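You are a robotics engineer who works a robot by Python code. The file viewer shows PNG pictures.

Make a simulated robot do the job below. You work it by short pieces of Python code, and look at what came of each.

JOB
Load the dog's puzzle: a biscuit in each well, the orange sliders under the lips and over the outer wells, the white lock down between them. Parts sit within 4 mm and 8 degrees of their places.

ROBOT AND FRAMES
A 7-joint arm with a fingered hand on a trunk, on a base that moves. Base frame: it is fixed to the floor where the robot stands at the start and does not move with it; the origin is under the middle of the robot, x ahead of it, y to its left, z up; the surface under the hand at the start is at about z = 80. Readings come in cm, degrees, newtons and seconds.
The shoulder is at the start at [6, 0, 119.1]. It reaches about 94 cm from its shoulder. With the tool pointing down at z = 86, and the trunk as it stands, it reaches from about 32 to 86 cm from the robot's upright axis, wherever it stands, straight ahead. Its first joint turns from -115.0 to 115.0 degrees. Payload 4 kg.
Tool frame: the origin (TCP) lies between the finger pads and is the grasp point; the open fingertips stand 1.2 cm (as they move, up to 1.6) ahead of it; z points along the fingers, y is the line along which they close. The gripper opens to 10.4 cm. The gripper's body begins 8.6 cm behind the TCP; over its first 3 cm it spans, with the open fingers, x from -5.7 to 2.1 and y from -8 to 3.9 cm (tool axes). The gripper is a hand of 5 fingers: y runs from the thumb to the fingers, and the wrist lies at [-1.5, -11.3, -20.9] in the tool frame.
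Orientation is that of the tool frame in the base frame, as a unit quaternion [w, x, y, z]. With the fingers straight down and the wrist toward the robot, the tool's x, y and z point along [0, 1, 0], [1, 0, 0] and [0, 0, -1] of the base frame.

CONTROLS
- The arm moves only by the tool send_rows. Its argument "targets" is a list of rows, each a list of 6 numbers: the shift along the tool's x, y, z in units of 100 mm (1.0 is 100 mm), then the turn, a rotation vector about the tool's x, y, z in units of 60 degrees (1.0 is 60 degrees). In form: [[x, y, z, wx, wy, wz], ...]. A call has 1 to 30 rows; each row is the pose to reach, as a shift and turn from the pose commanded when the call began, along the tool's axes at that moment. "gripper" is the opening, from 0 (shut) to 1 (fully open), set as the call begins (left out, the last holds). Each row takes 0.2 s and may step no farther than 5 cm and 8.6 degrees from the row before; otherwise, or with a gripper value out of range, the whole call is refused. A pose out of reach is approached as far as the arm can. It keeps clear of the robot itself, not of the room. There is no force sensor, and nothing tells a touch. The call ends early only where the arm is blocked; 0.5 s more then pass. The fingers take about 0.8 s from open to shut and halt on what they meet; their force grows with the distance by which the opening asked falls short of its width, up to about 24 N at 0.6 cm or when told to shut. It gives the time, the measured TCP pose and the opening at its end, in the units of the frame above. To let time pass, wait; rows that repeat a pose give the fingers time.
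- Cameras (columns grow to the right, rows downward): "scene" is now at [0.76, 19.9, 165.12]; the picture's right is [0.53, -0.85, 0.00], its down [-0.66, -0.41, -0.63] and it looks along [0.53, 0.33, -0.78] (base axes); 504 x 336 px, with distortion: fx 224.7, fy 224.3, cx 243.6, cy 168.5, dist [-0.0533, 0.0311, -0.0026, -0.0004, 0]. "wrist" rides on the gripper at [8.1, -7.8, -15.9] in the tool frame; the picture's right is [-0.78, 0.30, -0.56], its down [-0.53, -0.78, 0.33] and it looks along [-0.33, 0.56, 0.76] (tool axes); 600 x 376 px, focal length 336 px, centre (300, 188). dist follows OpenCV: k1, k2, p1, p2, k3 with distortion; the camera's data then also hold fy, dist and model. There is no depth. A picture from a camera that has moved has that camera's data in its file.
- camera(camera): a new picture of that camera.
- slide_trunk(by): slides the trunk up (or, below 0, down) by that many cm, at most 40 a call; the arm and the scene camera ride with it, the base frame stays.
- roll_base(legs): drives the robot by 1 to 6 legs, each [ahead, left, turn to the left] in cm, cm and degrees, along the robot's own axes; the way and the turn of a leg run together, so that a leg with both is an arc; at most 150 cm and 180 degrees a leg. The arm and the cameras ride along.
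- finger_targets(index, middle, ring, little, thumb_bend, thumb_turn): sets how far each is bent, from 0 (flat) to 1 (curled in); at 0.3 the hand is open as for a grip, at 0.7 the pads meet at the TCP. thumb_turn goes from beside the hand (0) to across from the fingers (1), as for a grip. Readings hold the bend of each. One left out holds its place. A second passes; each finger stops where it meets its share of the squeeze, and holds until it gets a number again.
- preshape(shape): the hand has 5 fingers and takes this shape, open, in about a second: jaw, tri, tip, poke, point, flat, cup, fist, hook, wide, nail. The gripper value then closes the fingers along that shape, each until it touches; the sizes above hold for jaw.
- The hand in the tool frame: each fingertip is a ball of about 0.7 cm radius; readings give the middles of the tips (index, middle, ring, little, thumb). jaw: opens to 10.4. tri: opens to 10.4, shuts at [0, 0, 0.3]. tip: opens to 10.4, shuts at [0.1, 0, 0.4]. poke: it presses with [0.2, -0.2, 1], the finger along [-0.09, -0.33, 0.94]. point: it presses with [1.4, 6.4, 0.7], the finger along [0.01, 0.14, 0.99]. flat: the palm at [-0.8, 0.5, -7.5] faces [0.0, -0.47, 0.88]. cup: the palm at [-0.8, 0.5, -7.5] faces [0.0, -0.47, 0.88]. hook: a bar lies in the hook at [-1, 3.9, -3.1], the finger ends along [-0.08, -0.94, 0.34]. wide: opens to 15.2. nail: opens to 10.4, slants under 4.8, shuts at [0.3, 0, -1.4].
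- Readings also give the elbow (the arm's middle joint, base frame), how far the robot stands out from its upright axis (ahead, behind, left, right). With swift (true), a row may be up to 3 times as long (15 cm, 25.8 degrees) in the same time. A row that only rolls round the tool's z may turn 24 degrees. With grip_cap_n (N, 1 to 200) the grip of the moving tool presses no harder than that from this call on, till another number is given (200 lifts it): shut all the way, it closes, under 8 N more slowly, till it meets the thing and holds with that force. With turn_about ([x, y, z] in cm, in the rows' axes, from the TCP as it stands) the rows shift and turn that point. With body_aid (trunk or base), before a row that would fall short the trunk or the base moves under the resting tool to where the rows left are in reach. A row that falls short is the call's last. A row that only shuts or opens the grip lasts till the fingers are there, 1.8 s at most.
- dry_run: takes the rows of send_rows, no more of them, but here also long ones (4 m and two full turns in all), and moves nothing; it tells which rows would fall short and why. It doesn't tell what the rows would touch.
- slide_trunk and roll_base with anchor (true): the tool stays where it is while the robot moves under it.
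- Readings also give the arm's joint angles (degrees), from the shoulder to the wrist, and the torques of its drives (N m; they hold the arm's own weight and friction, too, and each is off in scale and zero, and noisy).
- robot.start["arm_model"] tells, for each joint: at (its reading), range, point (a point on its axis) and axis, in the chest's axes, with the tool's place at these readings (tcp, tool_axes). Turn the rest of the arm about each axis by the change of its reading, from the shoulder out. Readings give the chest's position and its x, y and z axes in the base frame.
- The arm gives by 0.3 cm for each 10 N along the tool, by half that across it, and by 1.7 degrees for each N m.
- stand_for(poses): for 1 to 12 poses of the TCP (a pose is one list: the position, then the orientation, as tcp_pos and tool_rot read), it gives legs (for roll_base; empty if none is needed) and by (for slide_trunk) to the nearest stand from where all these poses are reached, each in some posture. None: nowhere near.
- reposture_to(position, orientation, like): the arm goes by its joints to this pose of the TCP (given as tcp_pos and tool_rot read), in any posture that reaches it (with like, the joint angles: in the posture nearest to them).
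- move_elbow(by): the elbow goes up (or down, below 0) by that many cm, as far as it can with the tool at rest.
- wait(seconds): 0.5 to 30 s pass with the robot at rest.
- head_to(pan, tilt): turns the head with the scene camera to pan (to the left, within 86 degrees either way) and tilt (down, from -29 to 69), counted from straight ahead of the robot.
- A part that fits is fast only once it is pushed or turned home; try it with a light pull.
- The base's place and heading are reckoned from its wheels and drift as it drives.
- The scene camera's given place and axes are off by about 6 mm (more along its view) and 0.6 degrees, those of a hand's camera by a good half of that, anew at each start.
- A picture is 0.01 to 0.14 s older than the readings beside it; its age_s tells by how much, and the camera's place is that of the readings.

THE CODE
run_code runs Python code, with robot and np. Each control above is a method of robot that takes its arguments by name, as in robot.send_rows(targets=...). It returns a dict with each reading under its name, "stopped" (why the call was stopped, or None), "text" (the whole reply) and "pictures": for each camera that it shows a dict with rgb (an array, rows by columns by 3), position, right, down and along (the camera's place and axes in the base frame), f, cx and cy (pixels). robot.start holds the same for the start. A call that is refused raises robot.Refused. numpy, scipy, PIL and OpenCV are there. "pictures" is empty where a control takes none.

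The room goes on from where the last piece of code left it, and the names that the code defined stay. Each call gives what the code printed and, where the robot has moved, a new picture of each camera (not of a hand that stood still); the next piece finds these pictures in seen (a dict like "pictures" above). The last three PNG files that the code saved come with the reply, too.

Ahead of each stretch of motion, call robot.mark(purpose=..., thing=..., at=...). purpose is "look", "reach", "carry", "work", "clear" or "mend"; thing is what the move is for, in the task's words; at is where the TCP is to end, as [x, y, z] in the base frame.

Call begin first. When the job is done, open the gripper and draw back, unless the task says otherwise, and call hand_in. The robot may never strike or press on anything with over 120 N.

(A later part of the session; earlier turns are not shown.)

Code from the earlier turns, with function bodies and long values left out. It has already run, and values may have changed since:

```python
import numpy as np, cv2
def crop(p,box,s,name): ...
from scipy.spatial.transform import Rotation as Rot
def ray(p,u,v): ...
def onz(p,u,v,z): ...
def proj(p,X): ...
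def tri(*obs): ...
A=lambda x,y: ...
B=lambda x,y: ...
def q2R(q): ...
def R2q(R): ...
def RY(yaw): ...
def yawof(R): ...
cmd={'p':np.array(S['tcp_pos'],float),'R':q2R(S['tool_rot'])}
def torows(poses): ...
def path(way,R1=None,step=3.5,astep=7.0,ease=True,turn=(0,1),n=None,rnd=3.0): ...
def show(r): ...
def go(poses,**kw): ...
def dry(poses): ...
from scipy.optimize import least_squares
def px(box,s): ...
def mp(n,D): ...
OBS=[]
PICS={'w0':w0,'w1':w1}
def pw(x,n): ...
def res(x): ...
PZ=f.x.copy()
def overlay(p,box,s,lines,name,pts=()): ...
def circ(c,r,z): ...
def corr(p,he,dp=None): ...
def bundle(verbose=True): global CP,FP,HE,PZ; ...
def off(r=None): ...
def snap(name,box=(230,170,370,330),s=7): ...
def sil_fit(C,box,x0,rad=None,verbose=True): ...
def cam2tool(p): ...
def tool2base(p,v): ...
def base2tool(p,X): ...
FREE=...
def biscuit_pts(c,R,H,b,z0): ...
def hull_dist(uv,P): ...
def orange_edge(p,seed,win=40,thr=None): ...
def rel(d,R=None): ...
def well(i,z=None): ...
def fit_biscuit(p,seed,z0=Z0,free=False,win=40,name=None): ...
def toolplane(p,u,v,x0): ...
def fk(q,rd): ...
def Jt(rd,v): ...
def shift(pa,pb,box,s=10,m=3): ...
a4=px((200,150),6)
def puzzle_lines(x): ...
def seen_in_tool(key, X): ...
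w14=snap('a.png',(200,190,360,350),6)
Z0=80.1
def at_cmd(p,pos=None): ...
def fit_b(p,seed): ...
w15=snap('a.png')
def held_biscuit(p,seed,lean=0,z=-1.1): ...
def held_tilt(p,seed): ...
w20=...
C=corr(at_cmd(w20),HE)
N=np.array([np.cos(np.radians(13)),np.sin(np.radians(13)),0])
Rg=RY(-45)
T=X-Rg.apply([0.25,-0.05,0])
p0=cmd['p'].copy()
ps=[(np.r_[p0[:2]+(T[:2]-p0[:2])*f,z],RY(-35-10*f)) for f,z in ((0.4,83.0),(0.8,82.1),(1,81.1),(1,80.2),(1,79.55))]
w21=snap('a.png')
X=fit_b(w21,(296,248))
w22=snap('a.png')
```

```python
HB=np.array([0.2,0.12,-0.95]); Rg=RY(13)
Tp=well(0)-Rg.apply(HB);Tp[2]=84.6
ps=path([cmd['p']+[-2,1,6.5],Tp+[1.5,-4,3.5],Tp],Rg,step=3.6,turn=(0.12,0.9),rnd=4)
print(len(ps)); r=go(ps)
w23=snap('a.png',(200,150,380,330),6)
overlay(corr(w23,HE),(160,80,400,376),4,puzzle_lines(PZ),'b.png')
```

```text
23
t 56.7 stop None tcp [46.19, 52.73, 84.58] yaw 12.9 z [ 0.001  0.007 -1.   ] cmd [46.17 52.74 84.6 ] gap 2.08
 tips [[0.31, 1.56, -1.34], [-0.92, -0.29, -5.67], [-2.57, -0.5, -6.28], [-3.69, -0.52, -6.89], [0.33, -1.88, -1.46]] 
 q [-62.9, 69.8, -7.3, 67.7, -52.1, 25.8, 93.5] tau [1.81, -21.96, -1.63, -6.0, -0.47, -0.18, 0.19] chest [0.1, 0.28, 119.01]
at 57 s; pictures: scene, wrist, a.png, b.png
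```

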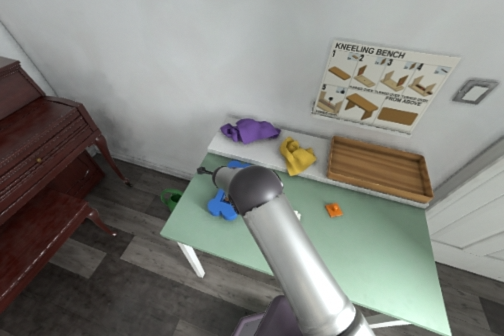

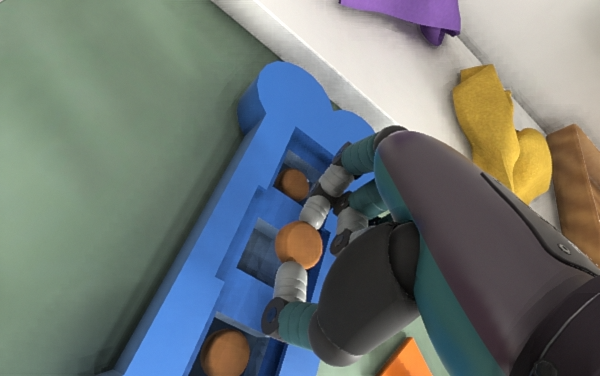

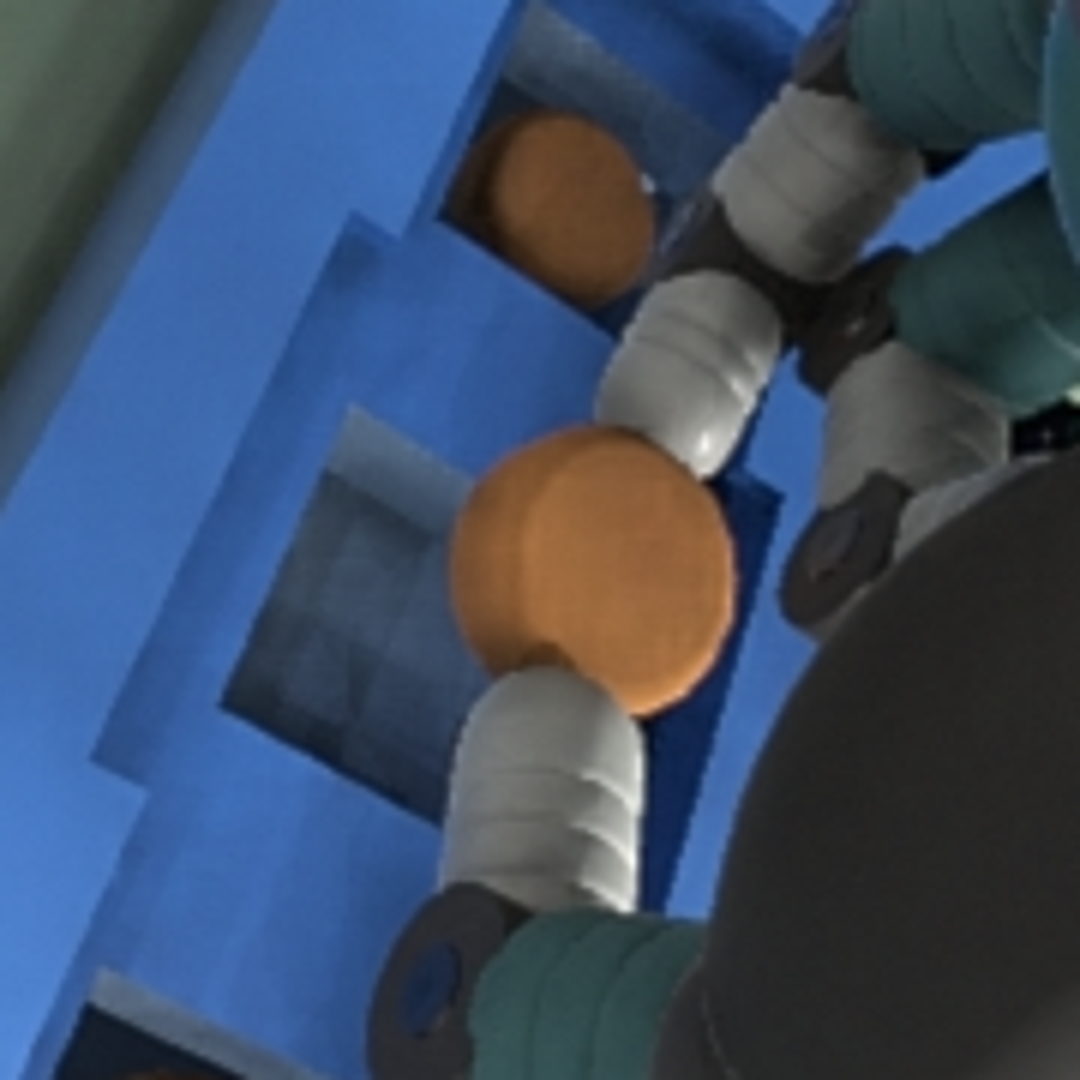

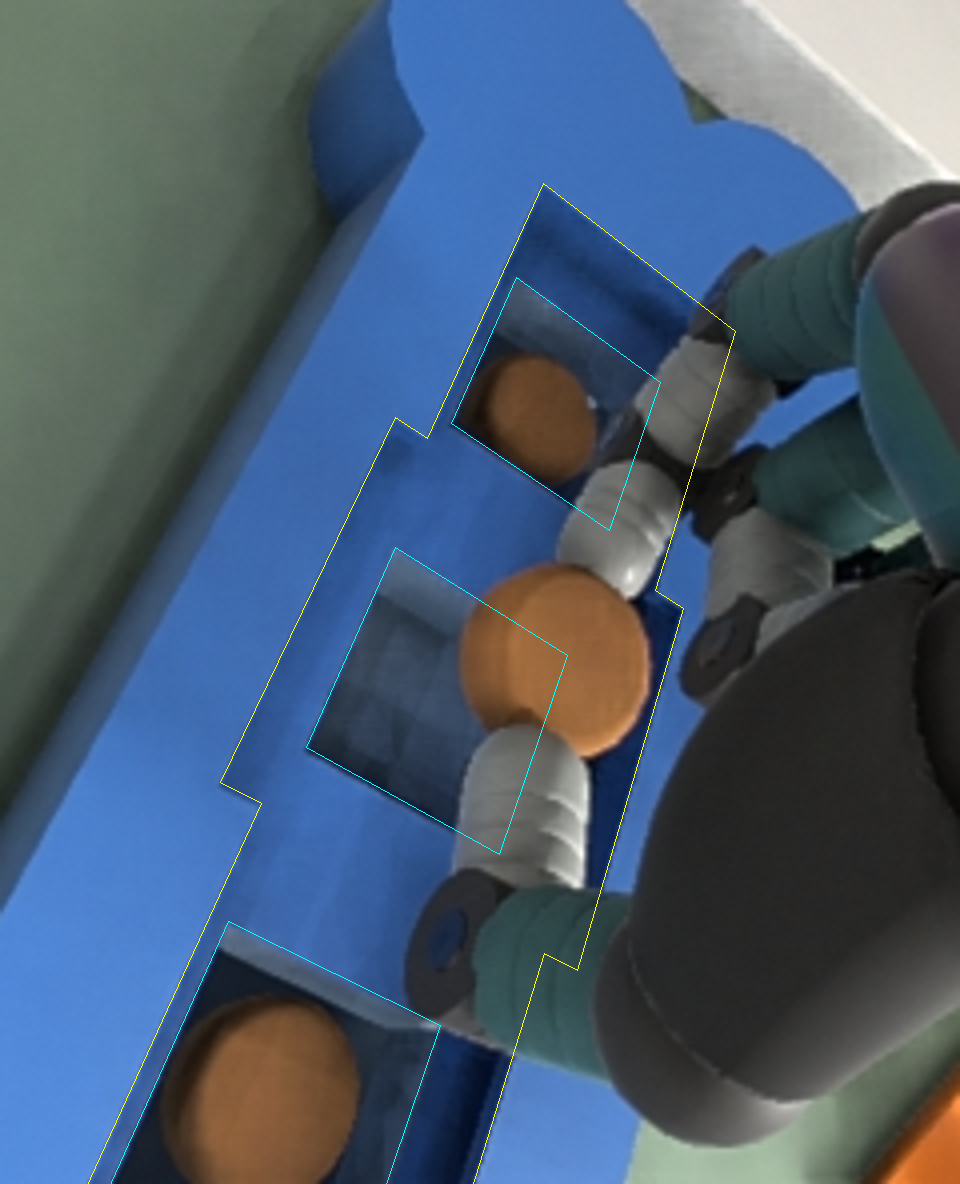

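```python
PICS['w23']=w23; b5=px((160,80),4)
for n,xy in [(('gap',-1,1),(90,760)),(('lip',-1,1),(146,791)),(('gap',1,1),(353,211)),(('lip',1,1),(401,241)),(('well',1,1,0),(353,404)),(('well',-1,1,0),(218,706)),(('gap',1,-1),(785,497)),(('well',-1,1,1),(437,217)),(('well',1,1,-1),(101,967))]:
    OBS.append(('w23',n,a4(*xy)))
OBS.append(('w23',('end',1,1),b5(545,184))); FREE.append(('w23','fnotch',b5(693,124)))
bundle(False)
x=held_tilt(w23,(298,245)); wt=seen_in_tool('w23',well(0)); print(wt)
hb=x[:3]+np.array([-0.5,0.48,1])*(-0.97-x[2]); print(hb)
dxy=np.clip(wt[:2]-hb[:2],-0.3,0.3)
p=rel([dxy[0],dxy[1],0]); D=wt[2]+0.55-0.2; print(dxy,D)
r=go([(p+[0,0,-h],Rg) for h in (0.9,D-0.5,D)])
w24=snap('a.png',(220,170,380,330),6)
robot.mark(purpose='clear',thing='third biscuit',at=[float(x) for x in cmd['p']])
if not r['stopped'] and r['finger_gap']>1.6:
    r=go([(cmd['p'],Rg)],gripper=0.29)
    w25=snap('b.png',(220,170,380,330),6)
```

```text
PZ [46.23 52.96 83.66 12.89 17.8   4.67  6.06  5.87  5.98  3.46  1.1   1.67] 
sd [0.08 0.07 0.13 0.17 0.05 0.02 0.02 0.02 0.02 0.01 0.02 0.05] 
HE [ 0.32  0.02 -0.04  0.2   0.06 -0.22] [0.06 0.07 0.16 0.14 0.13 0.17] rms 0.63
{'fnotch': [58.72, 55.83, 83.66], 'b1': [65.02, 37.07, 81.03]}
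held [ 0.4  -0.07 -1.3  -5.48 -3.4 ] 12.9
[0.31935764 0.09156259 1.99435479]
[ 0.23600522  0.09172512 -0.97      ]
[ 0.08335242 -0.00016253] 2.344354790088071
t 57.8 stop None tcp [46.03, 52.79, 82.38] yaw 13.1 z [-0.002  0.004 -1.   ] cmd [46.15 52.82 82.26] gap 2.08
 tips [[0.21, 1.71, -1.37], [-0.92, -0.29, -5.67], [-2.57, -0.5, -6.28], [-3.69, -0.52, -6.89], [0.33, -1.88, -1.46]] 
 q [-63.6, 72.9, -8.4, 66.0, -52.2, 24.7, 95.0] tau [2.29, -21.56, -0.8, -6.05, -0.47, 0.05, 0.11] chest [0.09, 0.28, 119.01]
t 59.3 stop None tcp [46.17, 52.62, 82.27] yaw 13.1 z [-0.002  0.004 -1.   ] cmd [46.15 52.82 82.26] gap 2.99
 tips [[0.13, 2.21, -1.48], [-0.92, -0.34, -4.86], [-2.56, -0.61, -5.78], [-3.71, -0.79, -6.49], [0.22, -2.33, -1.5]] 
 q [-63.5, 72.9, -8.4, 66.0, -52.2, 24.6, 95.0] tau [2.52, -22.58, -1.28, -5.85, -0.38, 0.04, 0.19] chest [0.1, 0.28, 119.01]
at 59 s; pictures: scene, wrist, a.png, b.png
```

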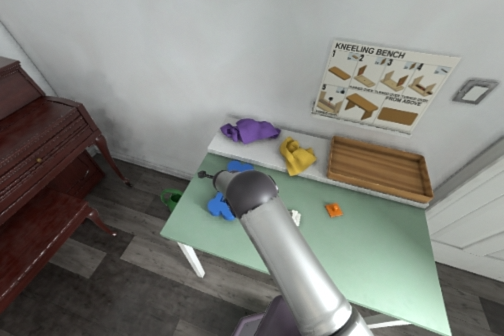

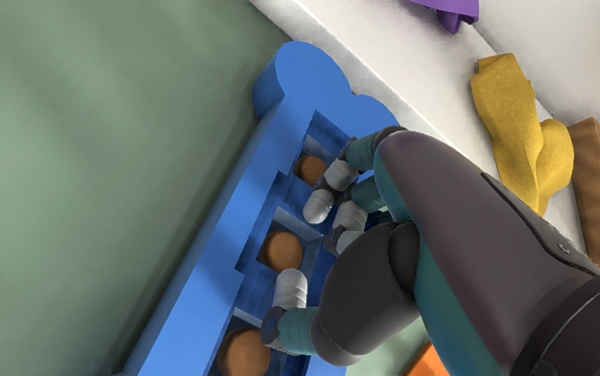

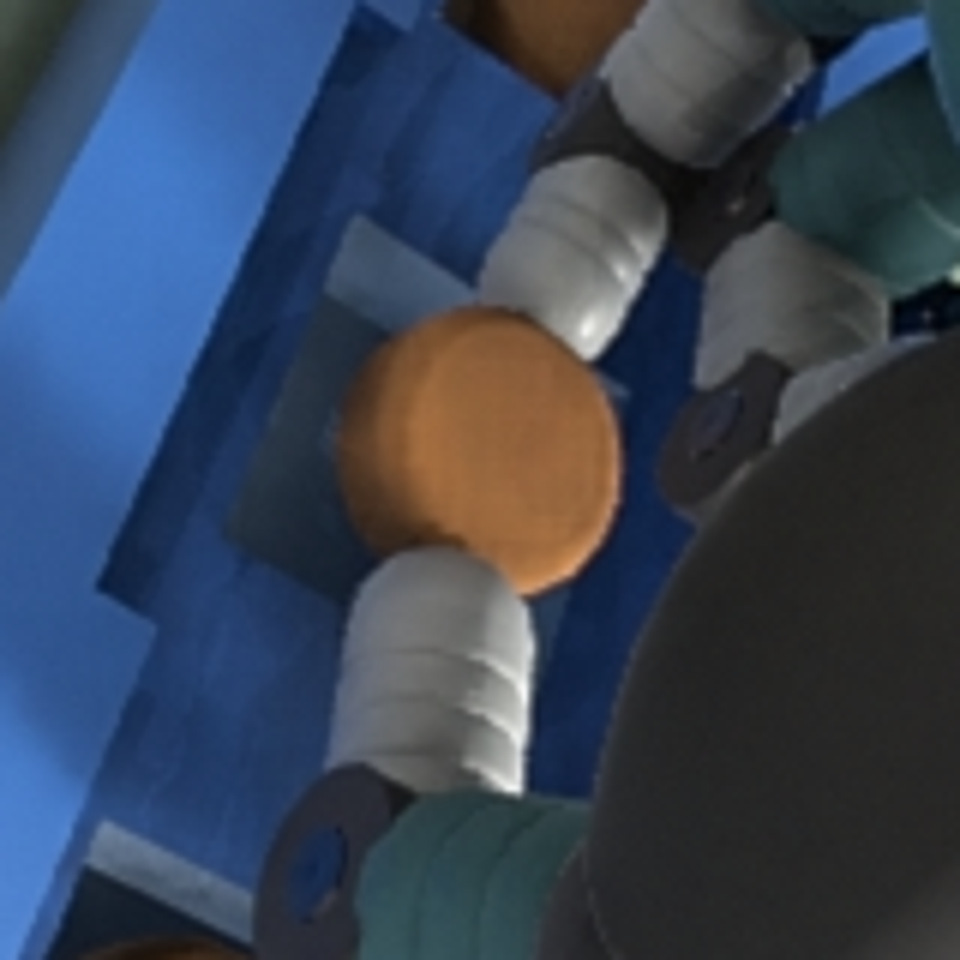

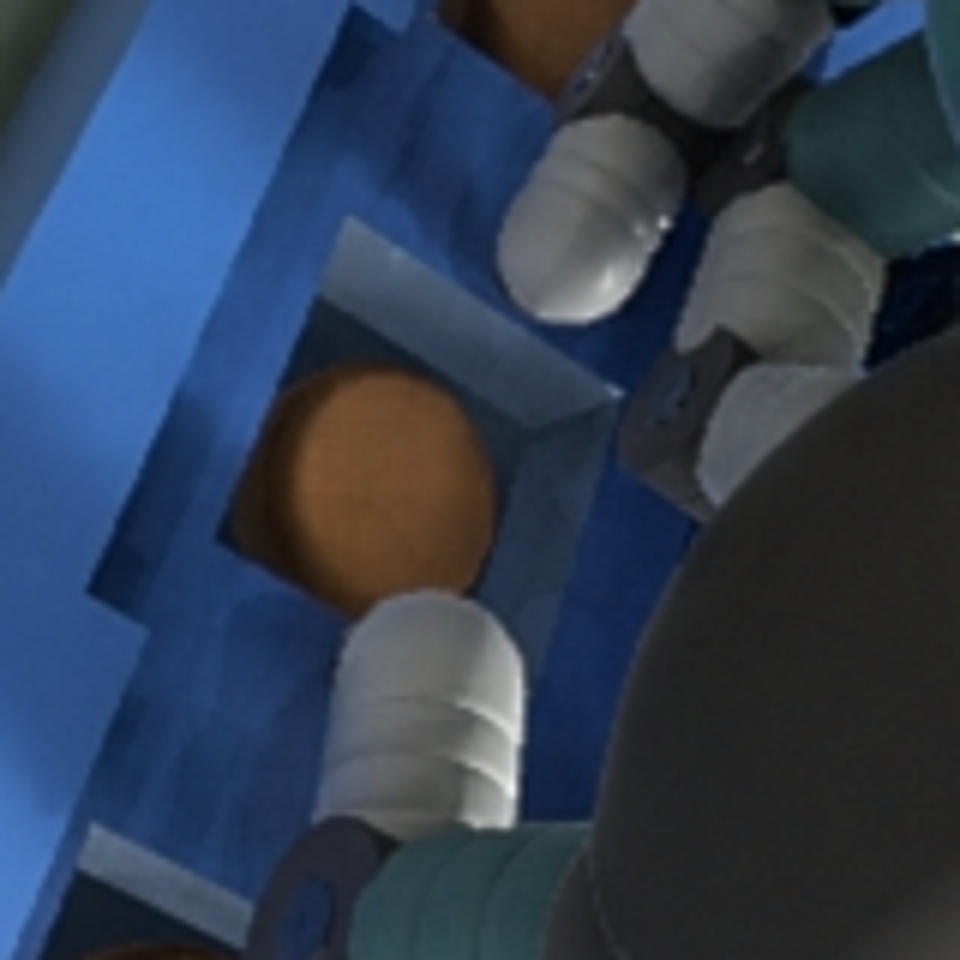

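```python
robot.mark(purpose='reach',thing='first orange slider',at=[47.1,36.8,82.0])
Rg=RY(-20)
ps=path([cmd['p']+[0,0,6.2],[47.1,37.0,88.0]],Rg,step=3.5,turn=(0.2,1),rnd=3.5)
r=go(ps)
r=robot.preshape(shape='tri'); print(r['fingertips'])
w26=snap('a.png',(170,180,350,360),6)
```

```text
t 61.5 stop None tcp [47.16, 36.93, 87.65] yaw -20.0 z [ 0.     0.003 -1.   ] cmd [47.1 37.  88. ] gap 2.99
 tips [[0.13, 2.21, -1.48], [-0.93, -0.26, -4.68], [-2.45, -0.66, -5.56], [-3.79, -0.8, -6.17], [0.22, -2.33, -1.5]] 
 q [-63.4, 58.9, -15.3, 88.6, -46.1, 32.2, 116.0] tau [3.16, -17.88, -1.85, -4.46, -0.33, 0.45, 0.03] chest [0.11, 0.22, 119.08]
[[0.8, 5.62, 0.29], [-0.87, 5.4, 0.35], [-2.45, -0.66, -5.56], [-3.79, -0.8, -6.17], [0.12, -5.77, 0.22]]
at 62 s; pictures: scene, wrist, a.png
```

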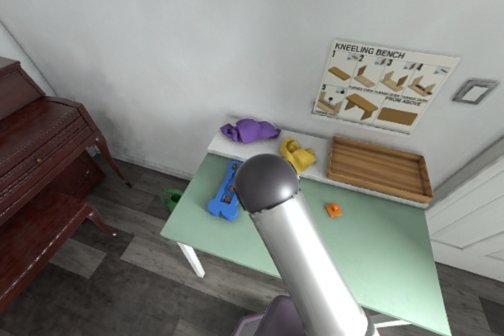

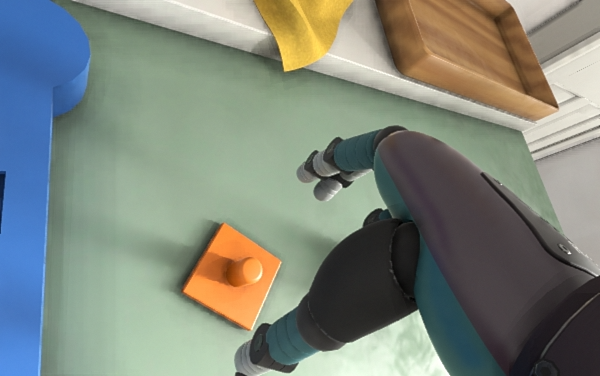

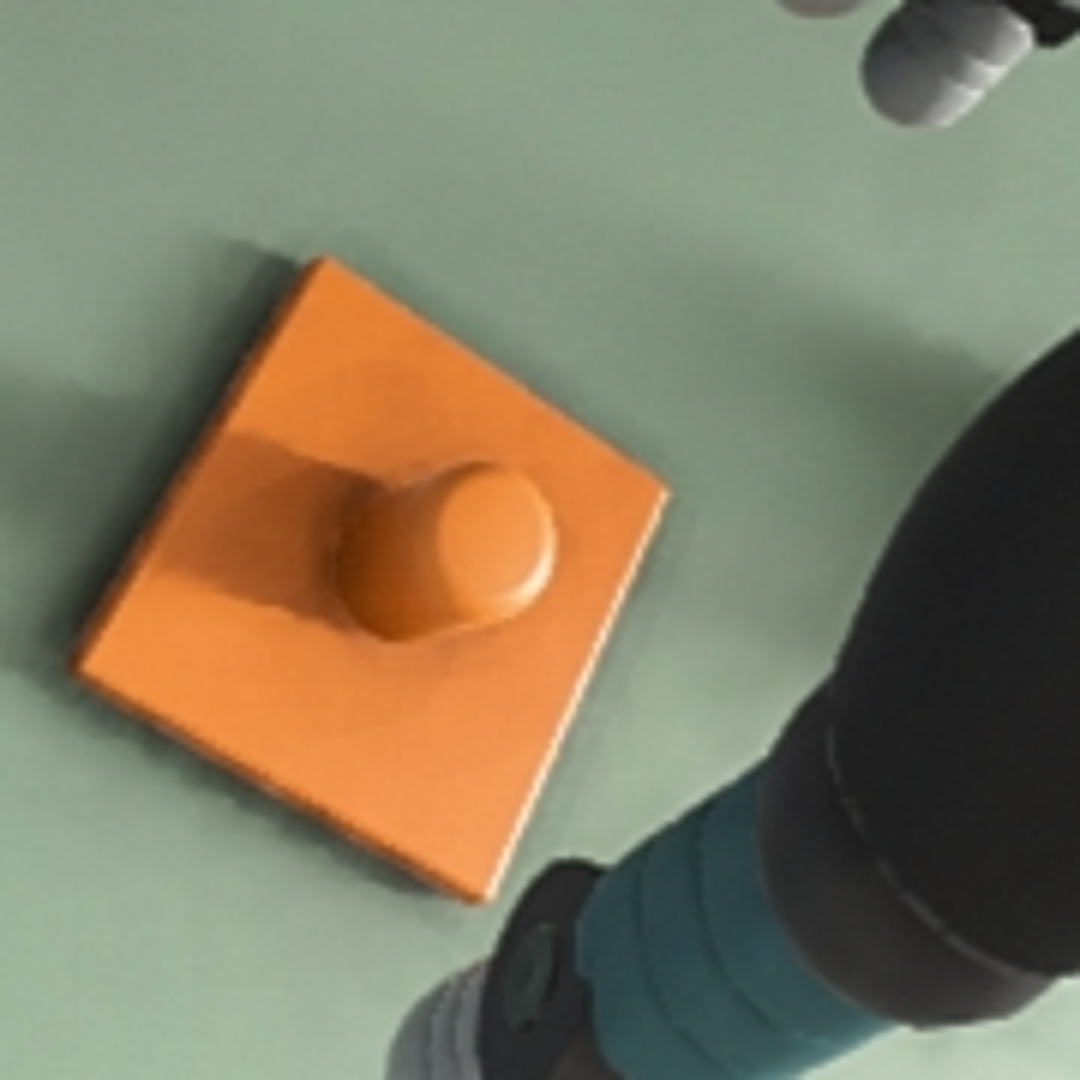

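```python
def sub_edges(p,seed,win=70,thr=None):
    u,v=map(int,seed);x0,y0=max(u-win,0),max(v-win,0)
    im=p['rgb'][y0:v+win,x0:u+win].astype(np.float32); s=4
    im=cv2.resize(im,None,fx=s,fy=s,interpolation=cv2.INTER_LINEAR)
    f=(im[...,0]-im[...,2])/(im[...,0]+im[...,2]+20)
    m=(f>(thr or 0.22)).astype(np.uint8)
    n,lab=cv2.connectedComponents(m); l=lab[int((v-y0)*s),int((u-x0)*s)]
    cs,_=cv2.findContours((lab==l).astype(np.uint8),cv2.RETR_EXTERNAL,cv2.CHAIN_APPROX_NONE)
    c=max(cs,key=len)[::4,0].astype(float); return (c+.5)/s-.5+[x0,y0]
def box_pts(a,b,t,bv=0.08):
    o=[]
    for sx in (1,-1):
        for sy in (1,-1):
            for z,zz in ((0,bv),(t,t-bv)):
                o+=[[sx*(a/2-bv),sy*(b/2-bv),z],[sx*a/2,sy*(b/2-bv),zz],[sx*(a/2-bv),sy*b/2,zz]]
    return np.array(o)
def place(P,x,y,z,yaw): return Rot.from_euler('z',yaw,degrees=True).apply(P)+[x,y,z]
E=sub_edges(w26,(225,270)); C=corr(at_cmd(w26),HE); print(cam2tool(w26)[0])
for t in (0.4,0.5,0.6):
    f=least_squares(lambda x:hull_dist(proj(C,place(box_pts(x[3],x[4],t),x[0],x[1],Z0,x[2])),E),[47,37,-20,5.6,5.6],loss='cauchy',f_scale=0.4); print(t,f.x.round(2),round(f.cost,1))
f=least_squares(lambda x:hull_dist(proj(C,place(box_pts(x[3],x[4],x[5]),x[0],x[1],Z0,x[2])),E),[47,37,-20,5.6,5.6,.5],loss='cauchy',f_scale=0.4); print(f.x.round(2),round(f.cost,1))
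s=f.x; a6=px((170,180),6)
for z in (82.3,82.6,82.9): print(z,onz(C,*a6(497,540),z))
print(onz(C,*a6(405,562),Z0+s[5]))
sq=lambda a,b,z:np.array([[a/2,b/2,z],[a/2,-b/2,z],[-a/2,-b/2,z],[-a/2,b/2,z],[a/2,b/2,z]])
overlay(C,(170,210,290,340),9,[(place(sq(s[3],s[4],s[5]),s[0],s[1],Z0,s[2]),'cyan'),(place(sq(s[3],s[4],0),s[0],s[1],Z0,s[2]),'blue'),(circ(s,1.0,Z0+s[5]),'cyan'),(circ(s,1.0,82.6),'blue')],'a.png')
```

```text
[47.01120703 36.87634241 87.85635016]
0.4 [ 46.93  37.14 -23.71   5.86   5.75] 6.1
0.5 [ 46.91  37.16 -23.71   5.82   5.7 ] 5.9
0.6 [ 46.9   37.19 -23.73   5.77   5.66] 5.8
[ 46.87  37.26 -23.76   5.67   5.57   0.81] 5.7
82.3 [47.01442961 36.68605583 82.3       ]
82.6 [46.95345131 36.82916086 82.6       ]
82.9 [46.89247301 36.97226588 82.9       ]
[46.89571323 37.21882201 80.91488782]
at 62 s; pictures: a.png
```

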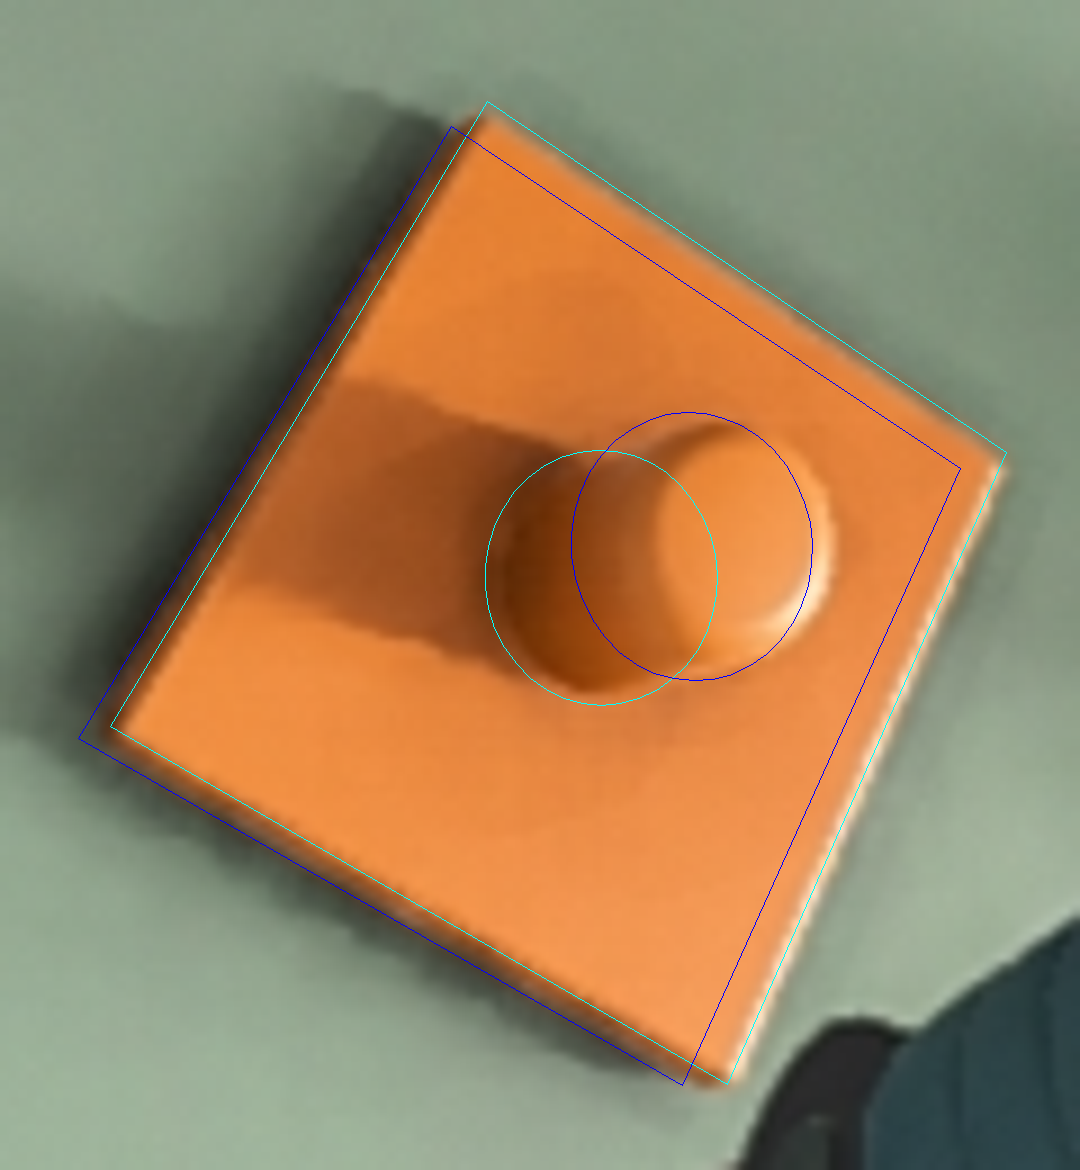

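```python
Rg=RY(-23.7); K=np.array([46.9,37.18,0])
T=K-Rg.apply([-0.03,0.05,0]);T[2]=82.35
r=go(path([T+[0,0,2.5],T],Rg,step=1.4,turn=(0,0.6),rnd=1),gripper=0.33)
w27=snap('a.png',(200,170,380,340),6)
```

```text
t 66.2 stop None tcp [47.01, 37.03, 82.29] yaw -23.9 z [-0.002 -0.001 -1.   ] cmd [46.87 37.23 82.35] gap 3.62
 tips [[0.89, 2.5, 0.39], [-0.83, 2.55, 0.45], [-2.48, -0.7, -5.55], [-3.63, -0.74, -6.12], [-0.05, -2.49, 0.31]] 
 q [-64.1, 67.5, -15.7, 82.9, -43.7, 32.8, 120.3] tau [2.84, -19.38, -2.67, -3.84, -0.5, 0.39, 0.14] chest [0.11, 0.23, 119.08]
at 66 s; pictures: scene, wrist, a.png
```

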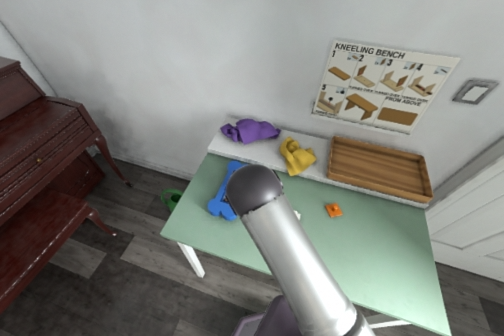

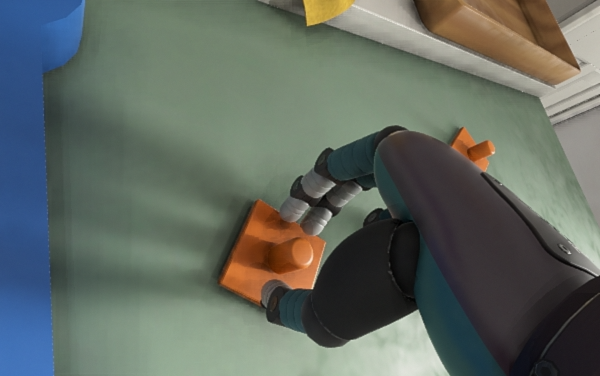

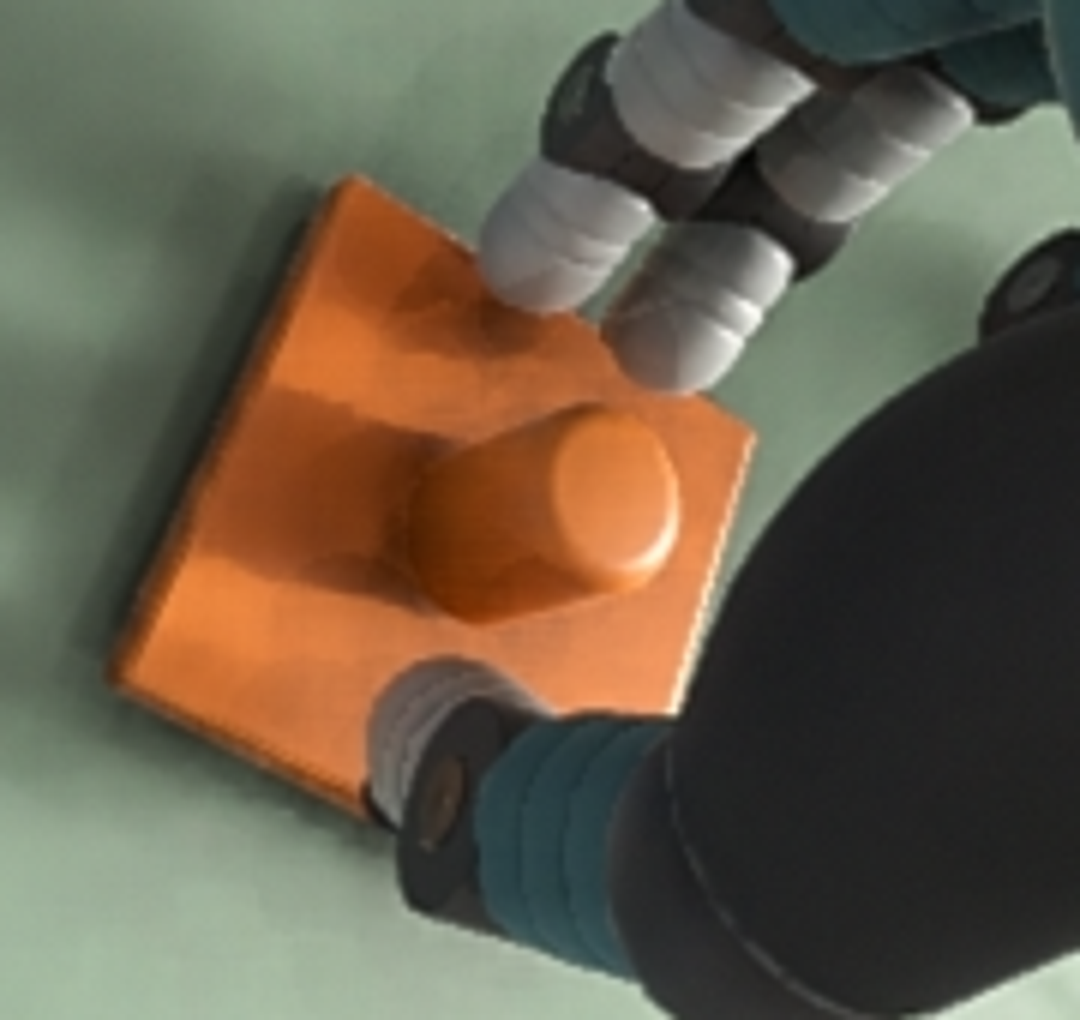

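```python
SA,SB,ST=5.66,5.58,0.7
def fit_slider_table(p,seed,x0,free=False):
    E=sub_edges(p,seed,90);C=corr(at_cmd(p),HE)
    def rs(x,E): return hull_dist(proj(C,place(box_pts(*(x[3:6] if free else (SA,SB,ST))),x[0],x[1],Z0,x[2])),E)
    x=np.r_[x0,[SA,SB,ST] if free else []]
    for tol in (4,2,1.2):
        Es=E[np.abs(rs(x,E))<tol]; f=least_squares(rs,x,args=(Es,),loss='cauchy',f_scale=0.4);x=f.x
    print('slider',x.round(2),'n',len(Es),'cost',round(f.cost,1),'tool',cmd['R'].inv().apply([x[0],x[1],Z0]-cmd['p']).round(2));return x,C
x,C=fit_slider_table(w27,(245,255),[46.9,37.18,-23.7],True)
x,C=fit_slider_table(w27,(245,255),[46.9,37.18,-23.7])
for z in (82.9,83.1,83.3): print(z,onz(C,*px((200,170),6)(616,497),z).round(2))
overlay(C,(205,185,345,320),8,[(place(sq(SA,SB,ST),x[0],x[1],Z0,x[2]),'cyan'),(place(sq(SA,SB,0),x[0],x[1],Z0,x[2]),'blue'),(circ(x,0.9,Z0+ST),'cyan'),(circ(x,0.9,82.95),'blue'),(circ(x,0.7,83.2),'green')],'a.png')
```

```text
slider [ 46.77  37.19 -23.62   5.6    5.52   0.74] n 221 cost 7.3 tool [-0.07 -0.08  2.25]
slider [ 46.78  37.17 -23.59] n 218 cost 9.1 tool [-0.09 -0.06  2.25]
82.9 [46.79 36.92 82.9 ]
83.1 [46.74 37.06 83.1 ]
83.3 [46.69 37.2  83.3 ]
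at 66 s; pictures: a.png
```

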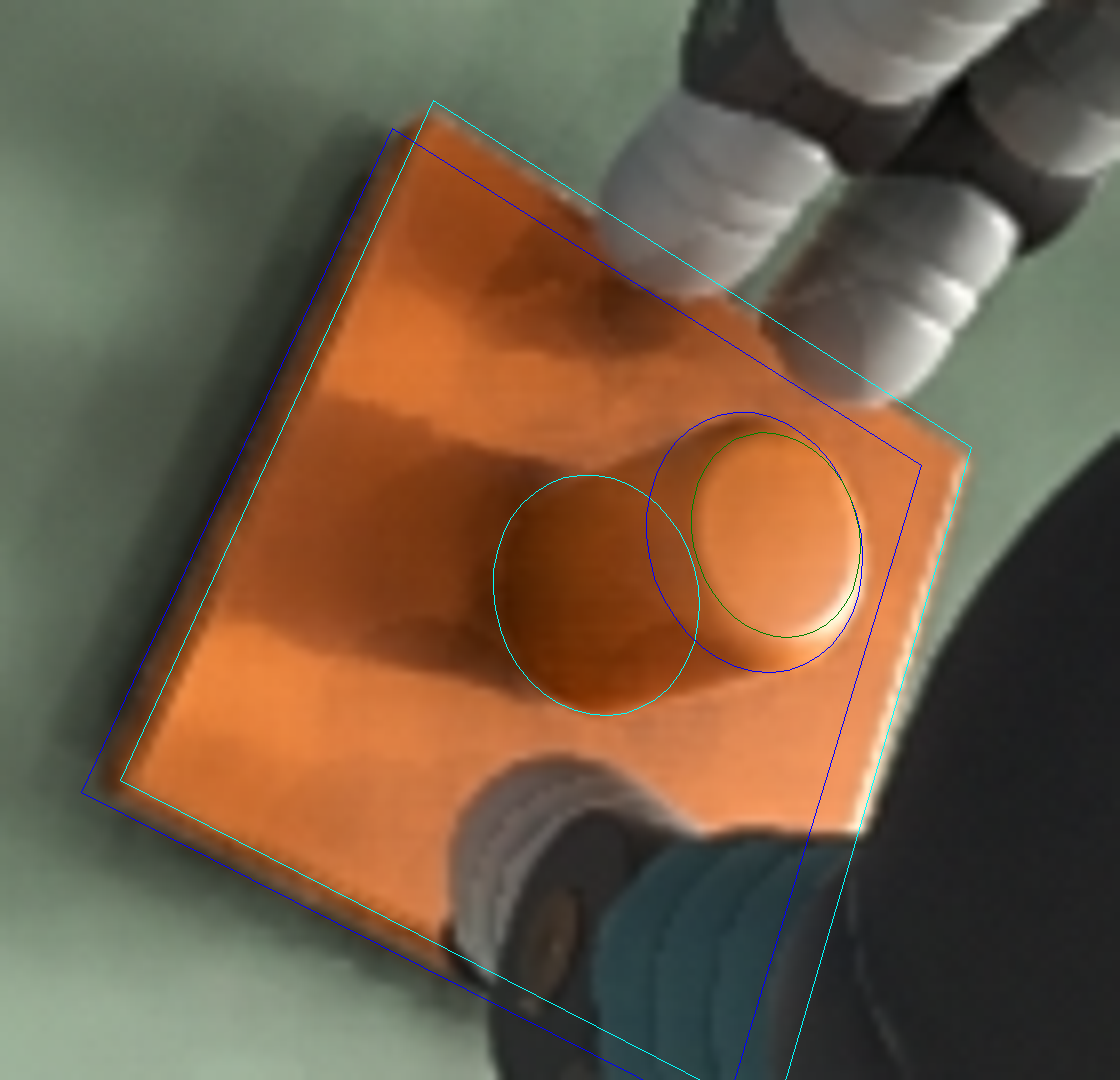

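```python
r=go([(rel([-0.08,-0.1,0]),Rg)],gripper=0,grip_cap_n=8)
robot.mark(purpose='carry',thing='first orange slider',at=[46.2,53.0,84.8])
if 0.8<r['finger_gap']<2.2:
    r=go([(cmd['p']+[0,0,h],Rg) for h in (0.7,1.8,3.0)])
w28=snap('a.png',(200,170,380,340),6)
```

```text
t 67.1 stop None tcp [46.91, 37.12, 82.24] yaw -23.9 z [-0.002 -0.001 -1.   ] cmd [46.74 37.19 82.35] gap 1.88
 tips [[0.93, 1.4, 0.37], [-0.85, 1.41, 0.43], [-2.48, -0.7, -5.55], [-3.63, -0.74, -6.12], [-0.02, -1.96, 0.25]] 
 q [-64.3, 67.4, -15.8, 83.3, -43.8, 32.6, 120.5] tau [2.11, -19.7, -2.35, -3.91, -0.38, 0.52, 0.19] chest [0.11, 0.23, 119.08]
t 68.3 stop None tcp [46.72, 37.06, 85.34] yaw -23.8 z [-0.002 -0.001 -1.   ] cmd [46.74 37.19 85.35] gap 1.06
 tips [[0.77, 0.98, 0.46], [-0.89, 1.08, 0.43], [-2.48, -0.67, -6.16], [-3.62, -0.63, -6.81], [0.13, -1.59, 0.34]] 
 q [-64.2, 63.0, -15.5, 85.3, -43.1, 34.3, 118.1] tau [2.58, -19.98, -2.32, -5.12, -0.4, 0.46, 0.04] chest [0.11, 0.23, 119.08]
at 68 s; pictures: scene, wrist, a.png
```

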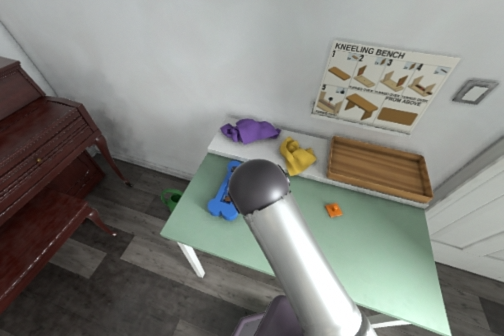

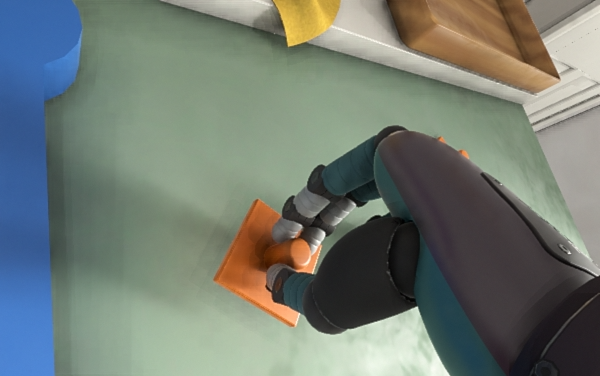

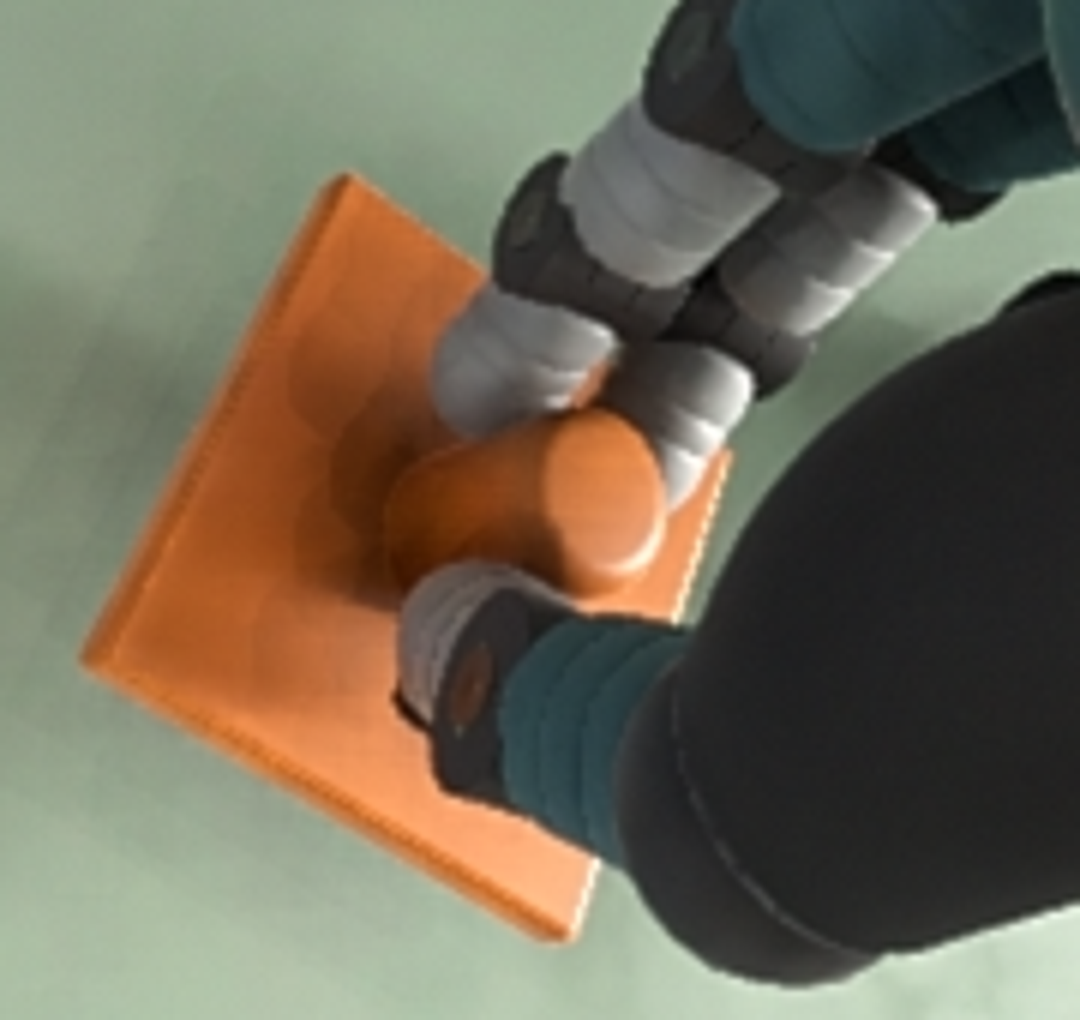

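```python
SA,SB,ST,KH=5.6,5.52,0.72,3.12
RF=Rot.from_matrix(np.array([[0,1,0],[1,0,0],[0,0,-1]],float))  # object axes (x along pinch, z up) in the tool frame
def obj2base(p,x,P):
    t,R=cam2tool(p); return t+R.apply(x[:3]+(Rot.from_rotvec(x[3:6],degrees=True)*RF).apply(P))
def fit_held(p,seed,x0,pts,name=None,box=(200,185,345,335),thr=None):
    E=sub_edges(p,seed,90,thr);C=corr(p,HE);P=box_pts(SA,SB,ST)
    def rs(x,E): return np.r_[hull_dist(proj(C,obj2base(p,x,P)),E),np.concatenate([(proj(C,obj2base(p,x,np.array(X)))[0]-uv)*3 for X,uv in pts])]
    x=np.array(x0,float)
    for tol in (6,3,1.5,1.2):
        Es=E[np.abs(rs(x,E)[:len(E)])<tol]; f=least_squares(rs,x,args=(Es,),loss='cauchy',f_scale=0.6);x=f.x
    print('held slider',x.round(2),'n',len(Es),'cost',round(f.cost,1),f.fun[len(Es):].round(1))
    if name:
        o=lambda P:obj2base(p,x,P)
        overlay(C,box,8,[(o(sq(SA,SB,ST)),'cyan'),(o(sq(SA,SB,0)),'blue'),(o(circ([0,0],0.9,ST)),'cyan'),(o(circ([0,0],0.9,KH-.25)),'blue'),(o(circ([0,0],0.7,KH)),'green')],name)
    return x
a7=px((200,170),6)
x27=fit_held(w27,(245,255),[-.09,-.06,2.25,0,0,0],[([0,0,KH],a7(616,497))])
x28=fit_held(w28,(245,255),[0,-.06,2.25,0,0,0],[([0,0,KH],a7(603,492))],'a.png')
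```

```text
held slider [-0.06 -0.07  2.24 -0.64 -0.03 -0.23] n 221 cost 10.1 [-2.7 -2.6]
held slider [ 0.08 -0.15  2.41  1.15  2.84  2.37] n 231 cost 5.3 [-1.1  1.3]
at 68 s; pictures: a.png
```

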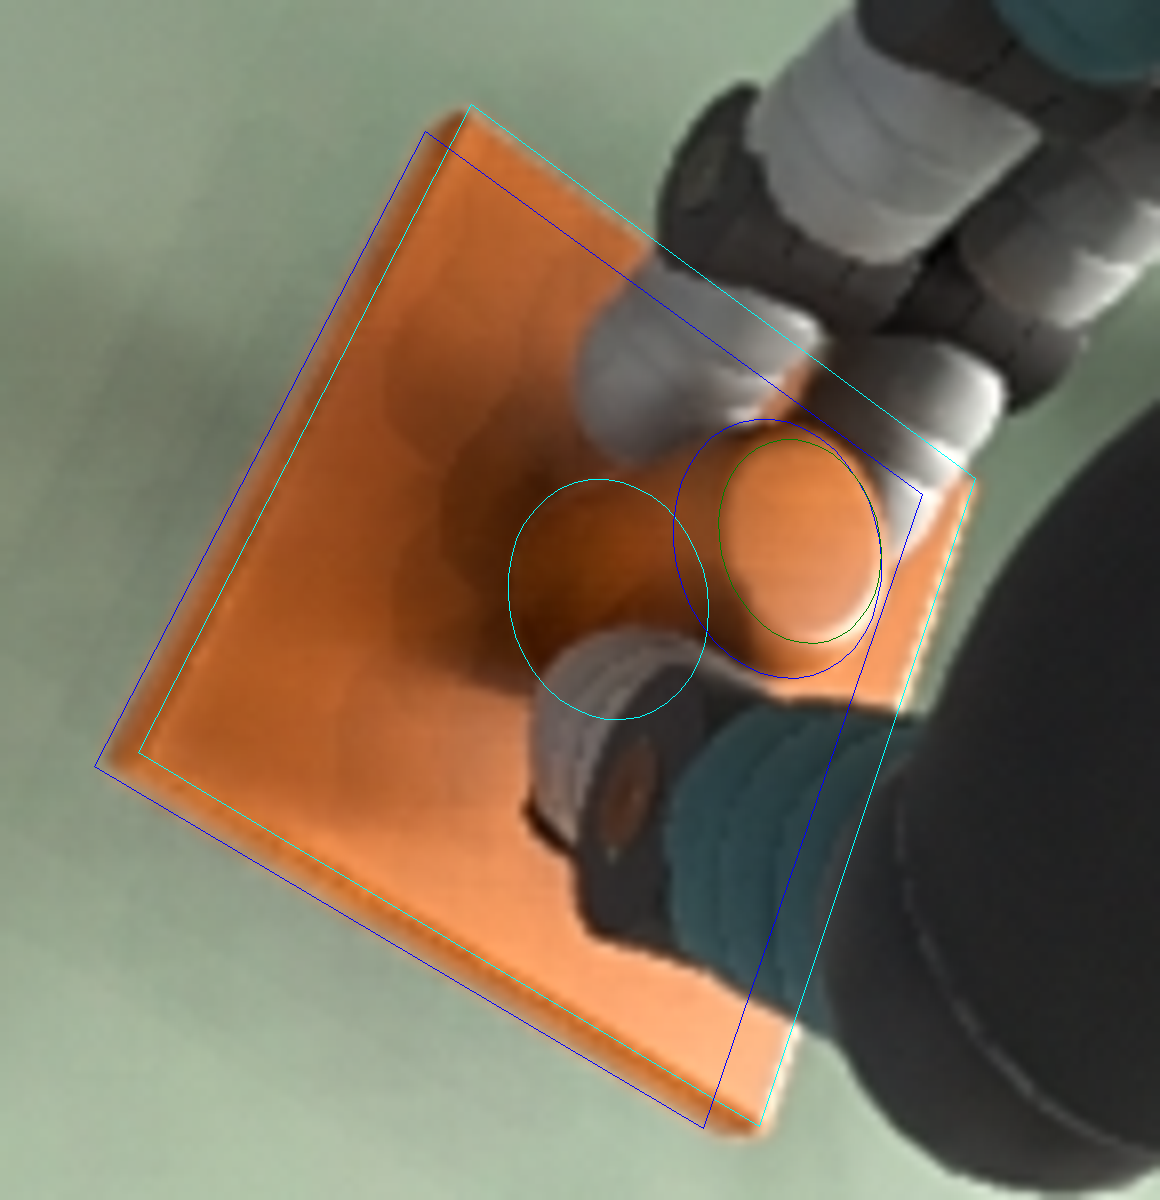

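```python
def tool_for(x,pos,yaw):
    R=Rot.from_euler('z',yaw,degrees=True)*RF.inv()*Rot.from_rotvec(x[3:6],degrees=True).inv()
    return np.array(pos)-R.apply(x[:3]),R
xs=x28.copy(); xs[3]+=0.3
Tp,Rp=tool_for(xs,well(0,84.25),PZ[3]); print(Tp,yawof(Rp))
ps=path([cmd['p']+[0,0.8,3.6],Tp+[0,-1,2.0],Tp],Rp,step=2.8,turn=(0.05,0.9))
r=go(ps)
w29=snap('a.png',(200,150,380,330),6)
overlay(corr(w29,HE),(160,80,400,376),4,puzzle_lines(PZ),'b.png')
```

```text
[46.30274945 53.01644331 86.66837146] 15.29528290584638
t 70.7 stop None tcp [46.29, 52.79, 86.65] yaw 15.2 z [ 0.032 -0.04  -0.999] cmd [46.3  53.02 86.67] gap 1.15
 tips [[0.94, 0.87, 0.35], [-0.89, 1.08, 0.43], [-2.51, -0.41, -6.62], [-3.65, -0.58, -7.02], [0.02, -1.59, 0.3]] 
 q [-63.1, 67.7, -6.4, 67.7, -52.7, 28.8, 89.6] tau [1.85, -21.85, -1.55, -6.65, -0.49, -0.08, 0.19] chest [0.22, 0.15, 119.06]
at 71 s; pictures: scene, wrist, a.png, b.png
```

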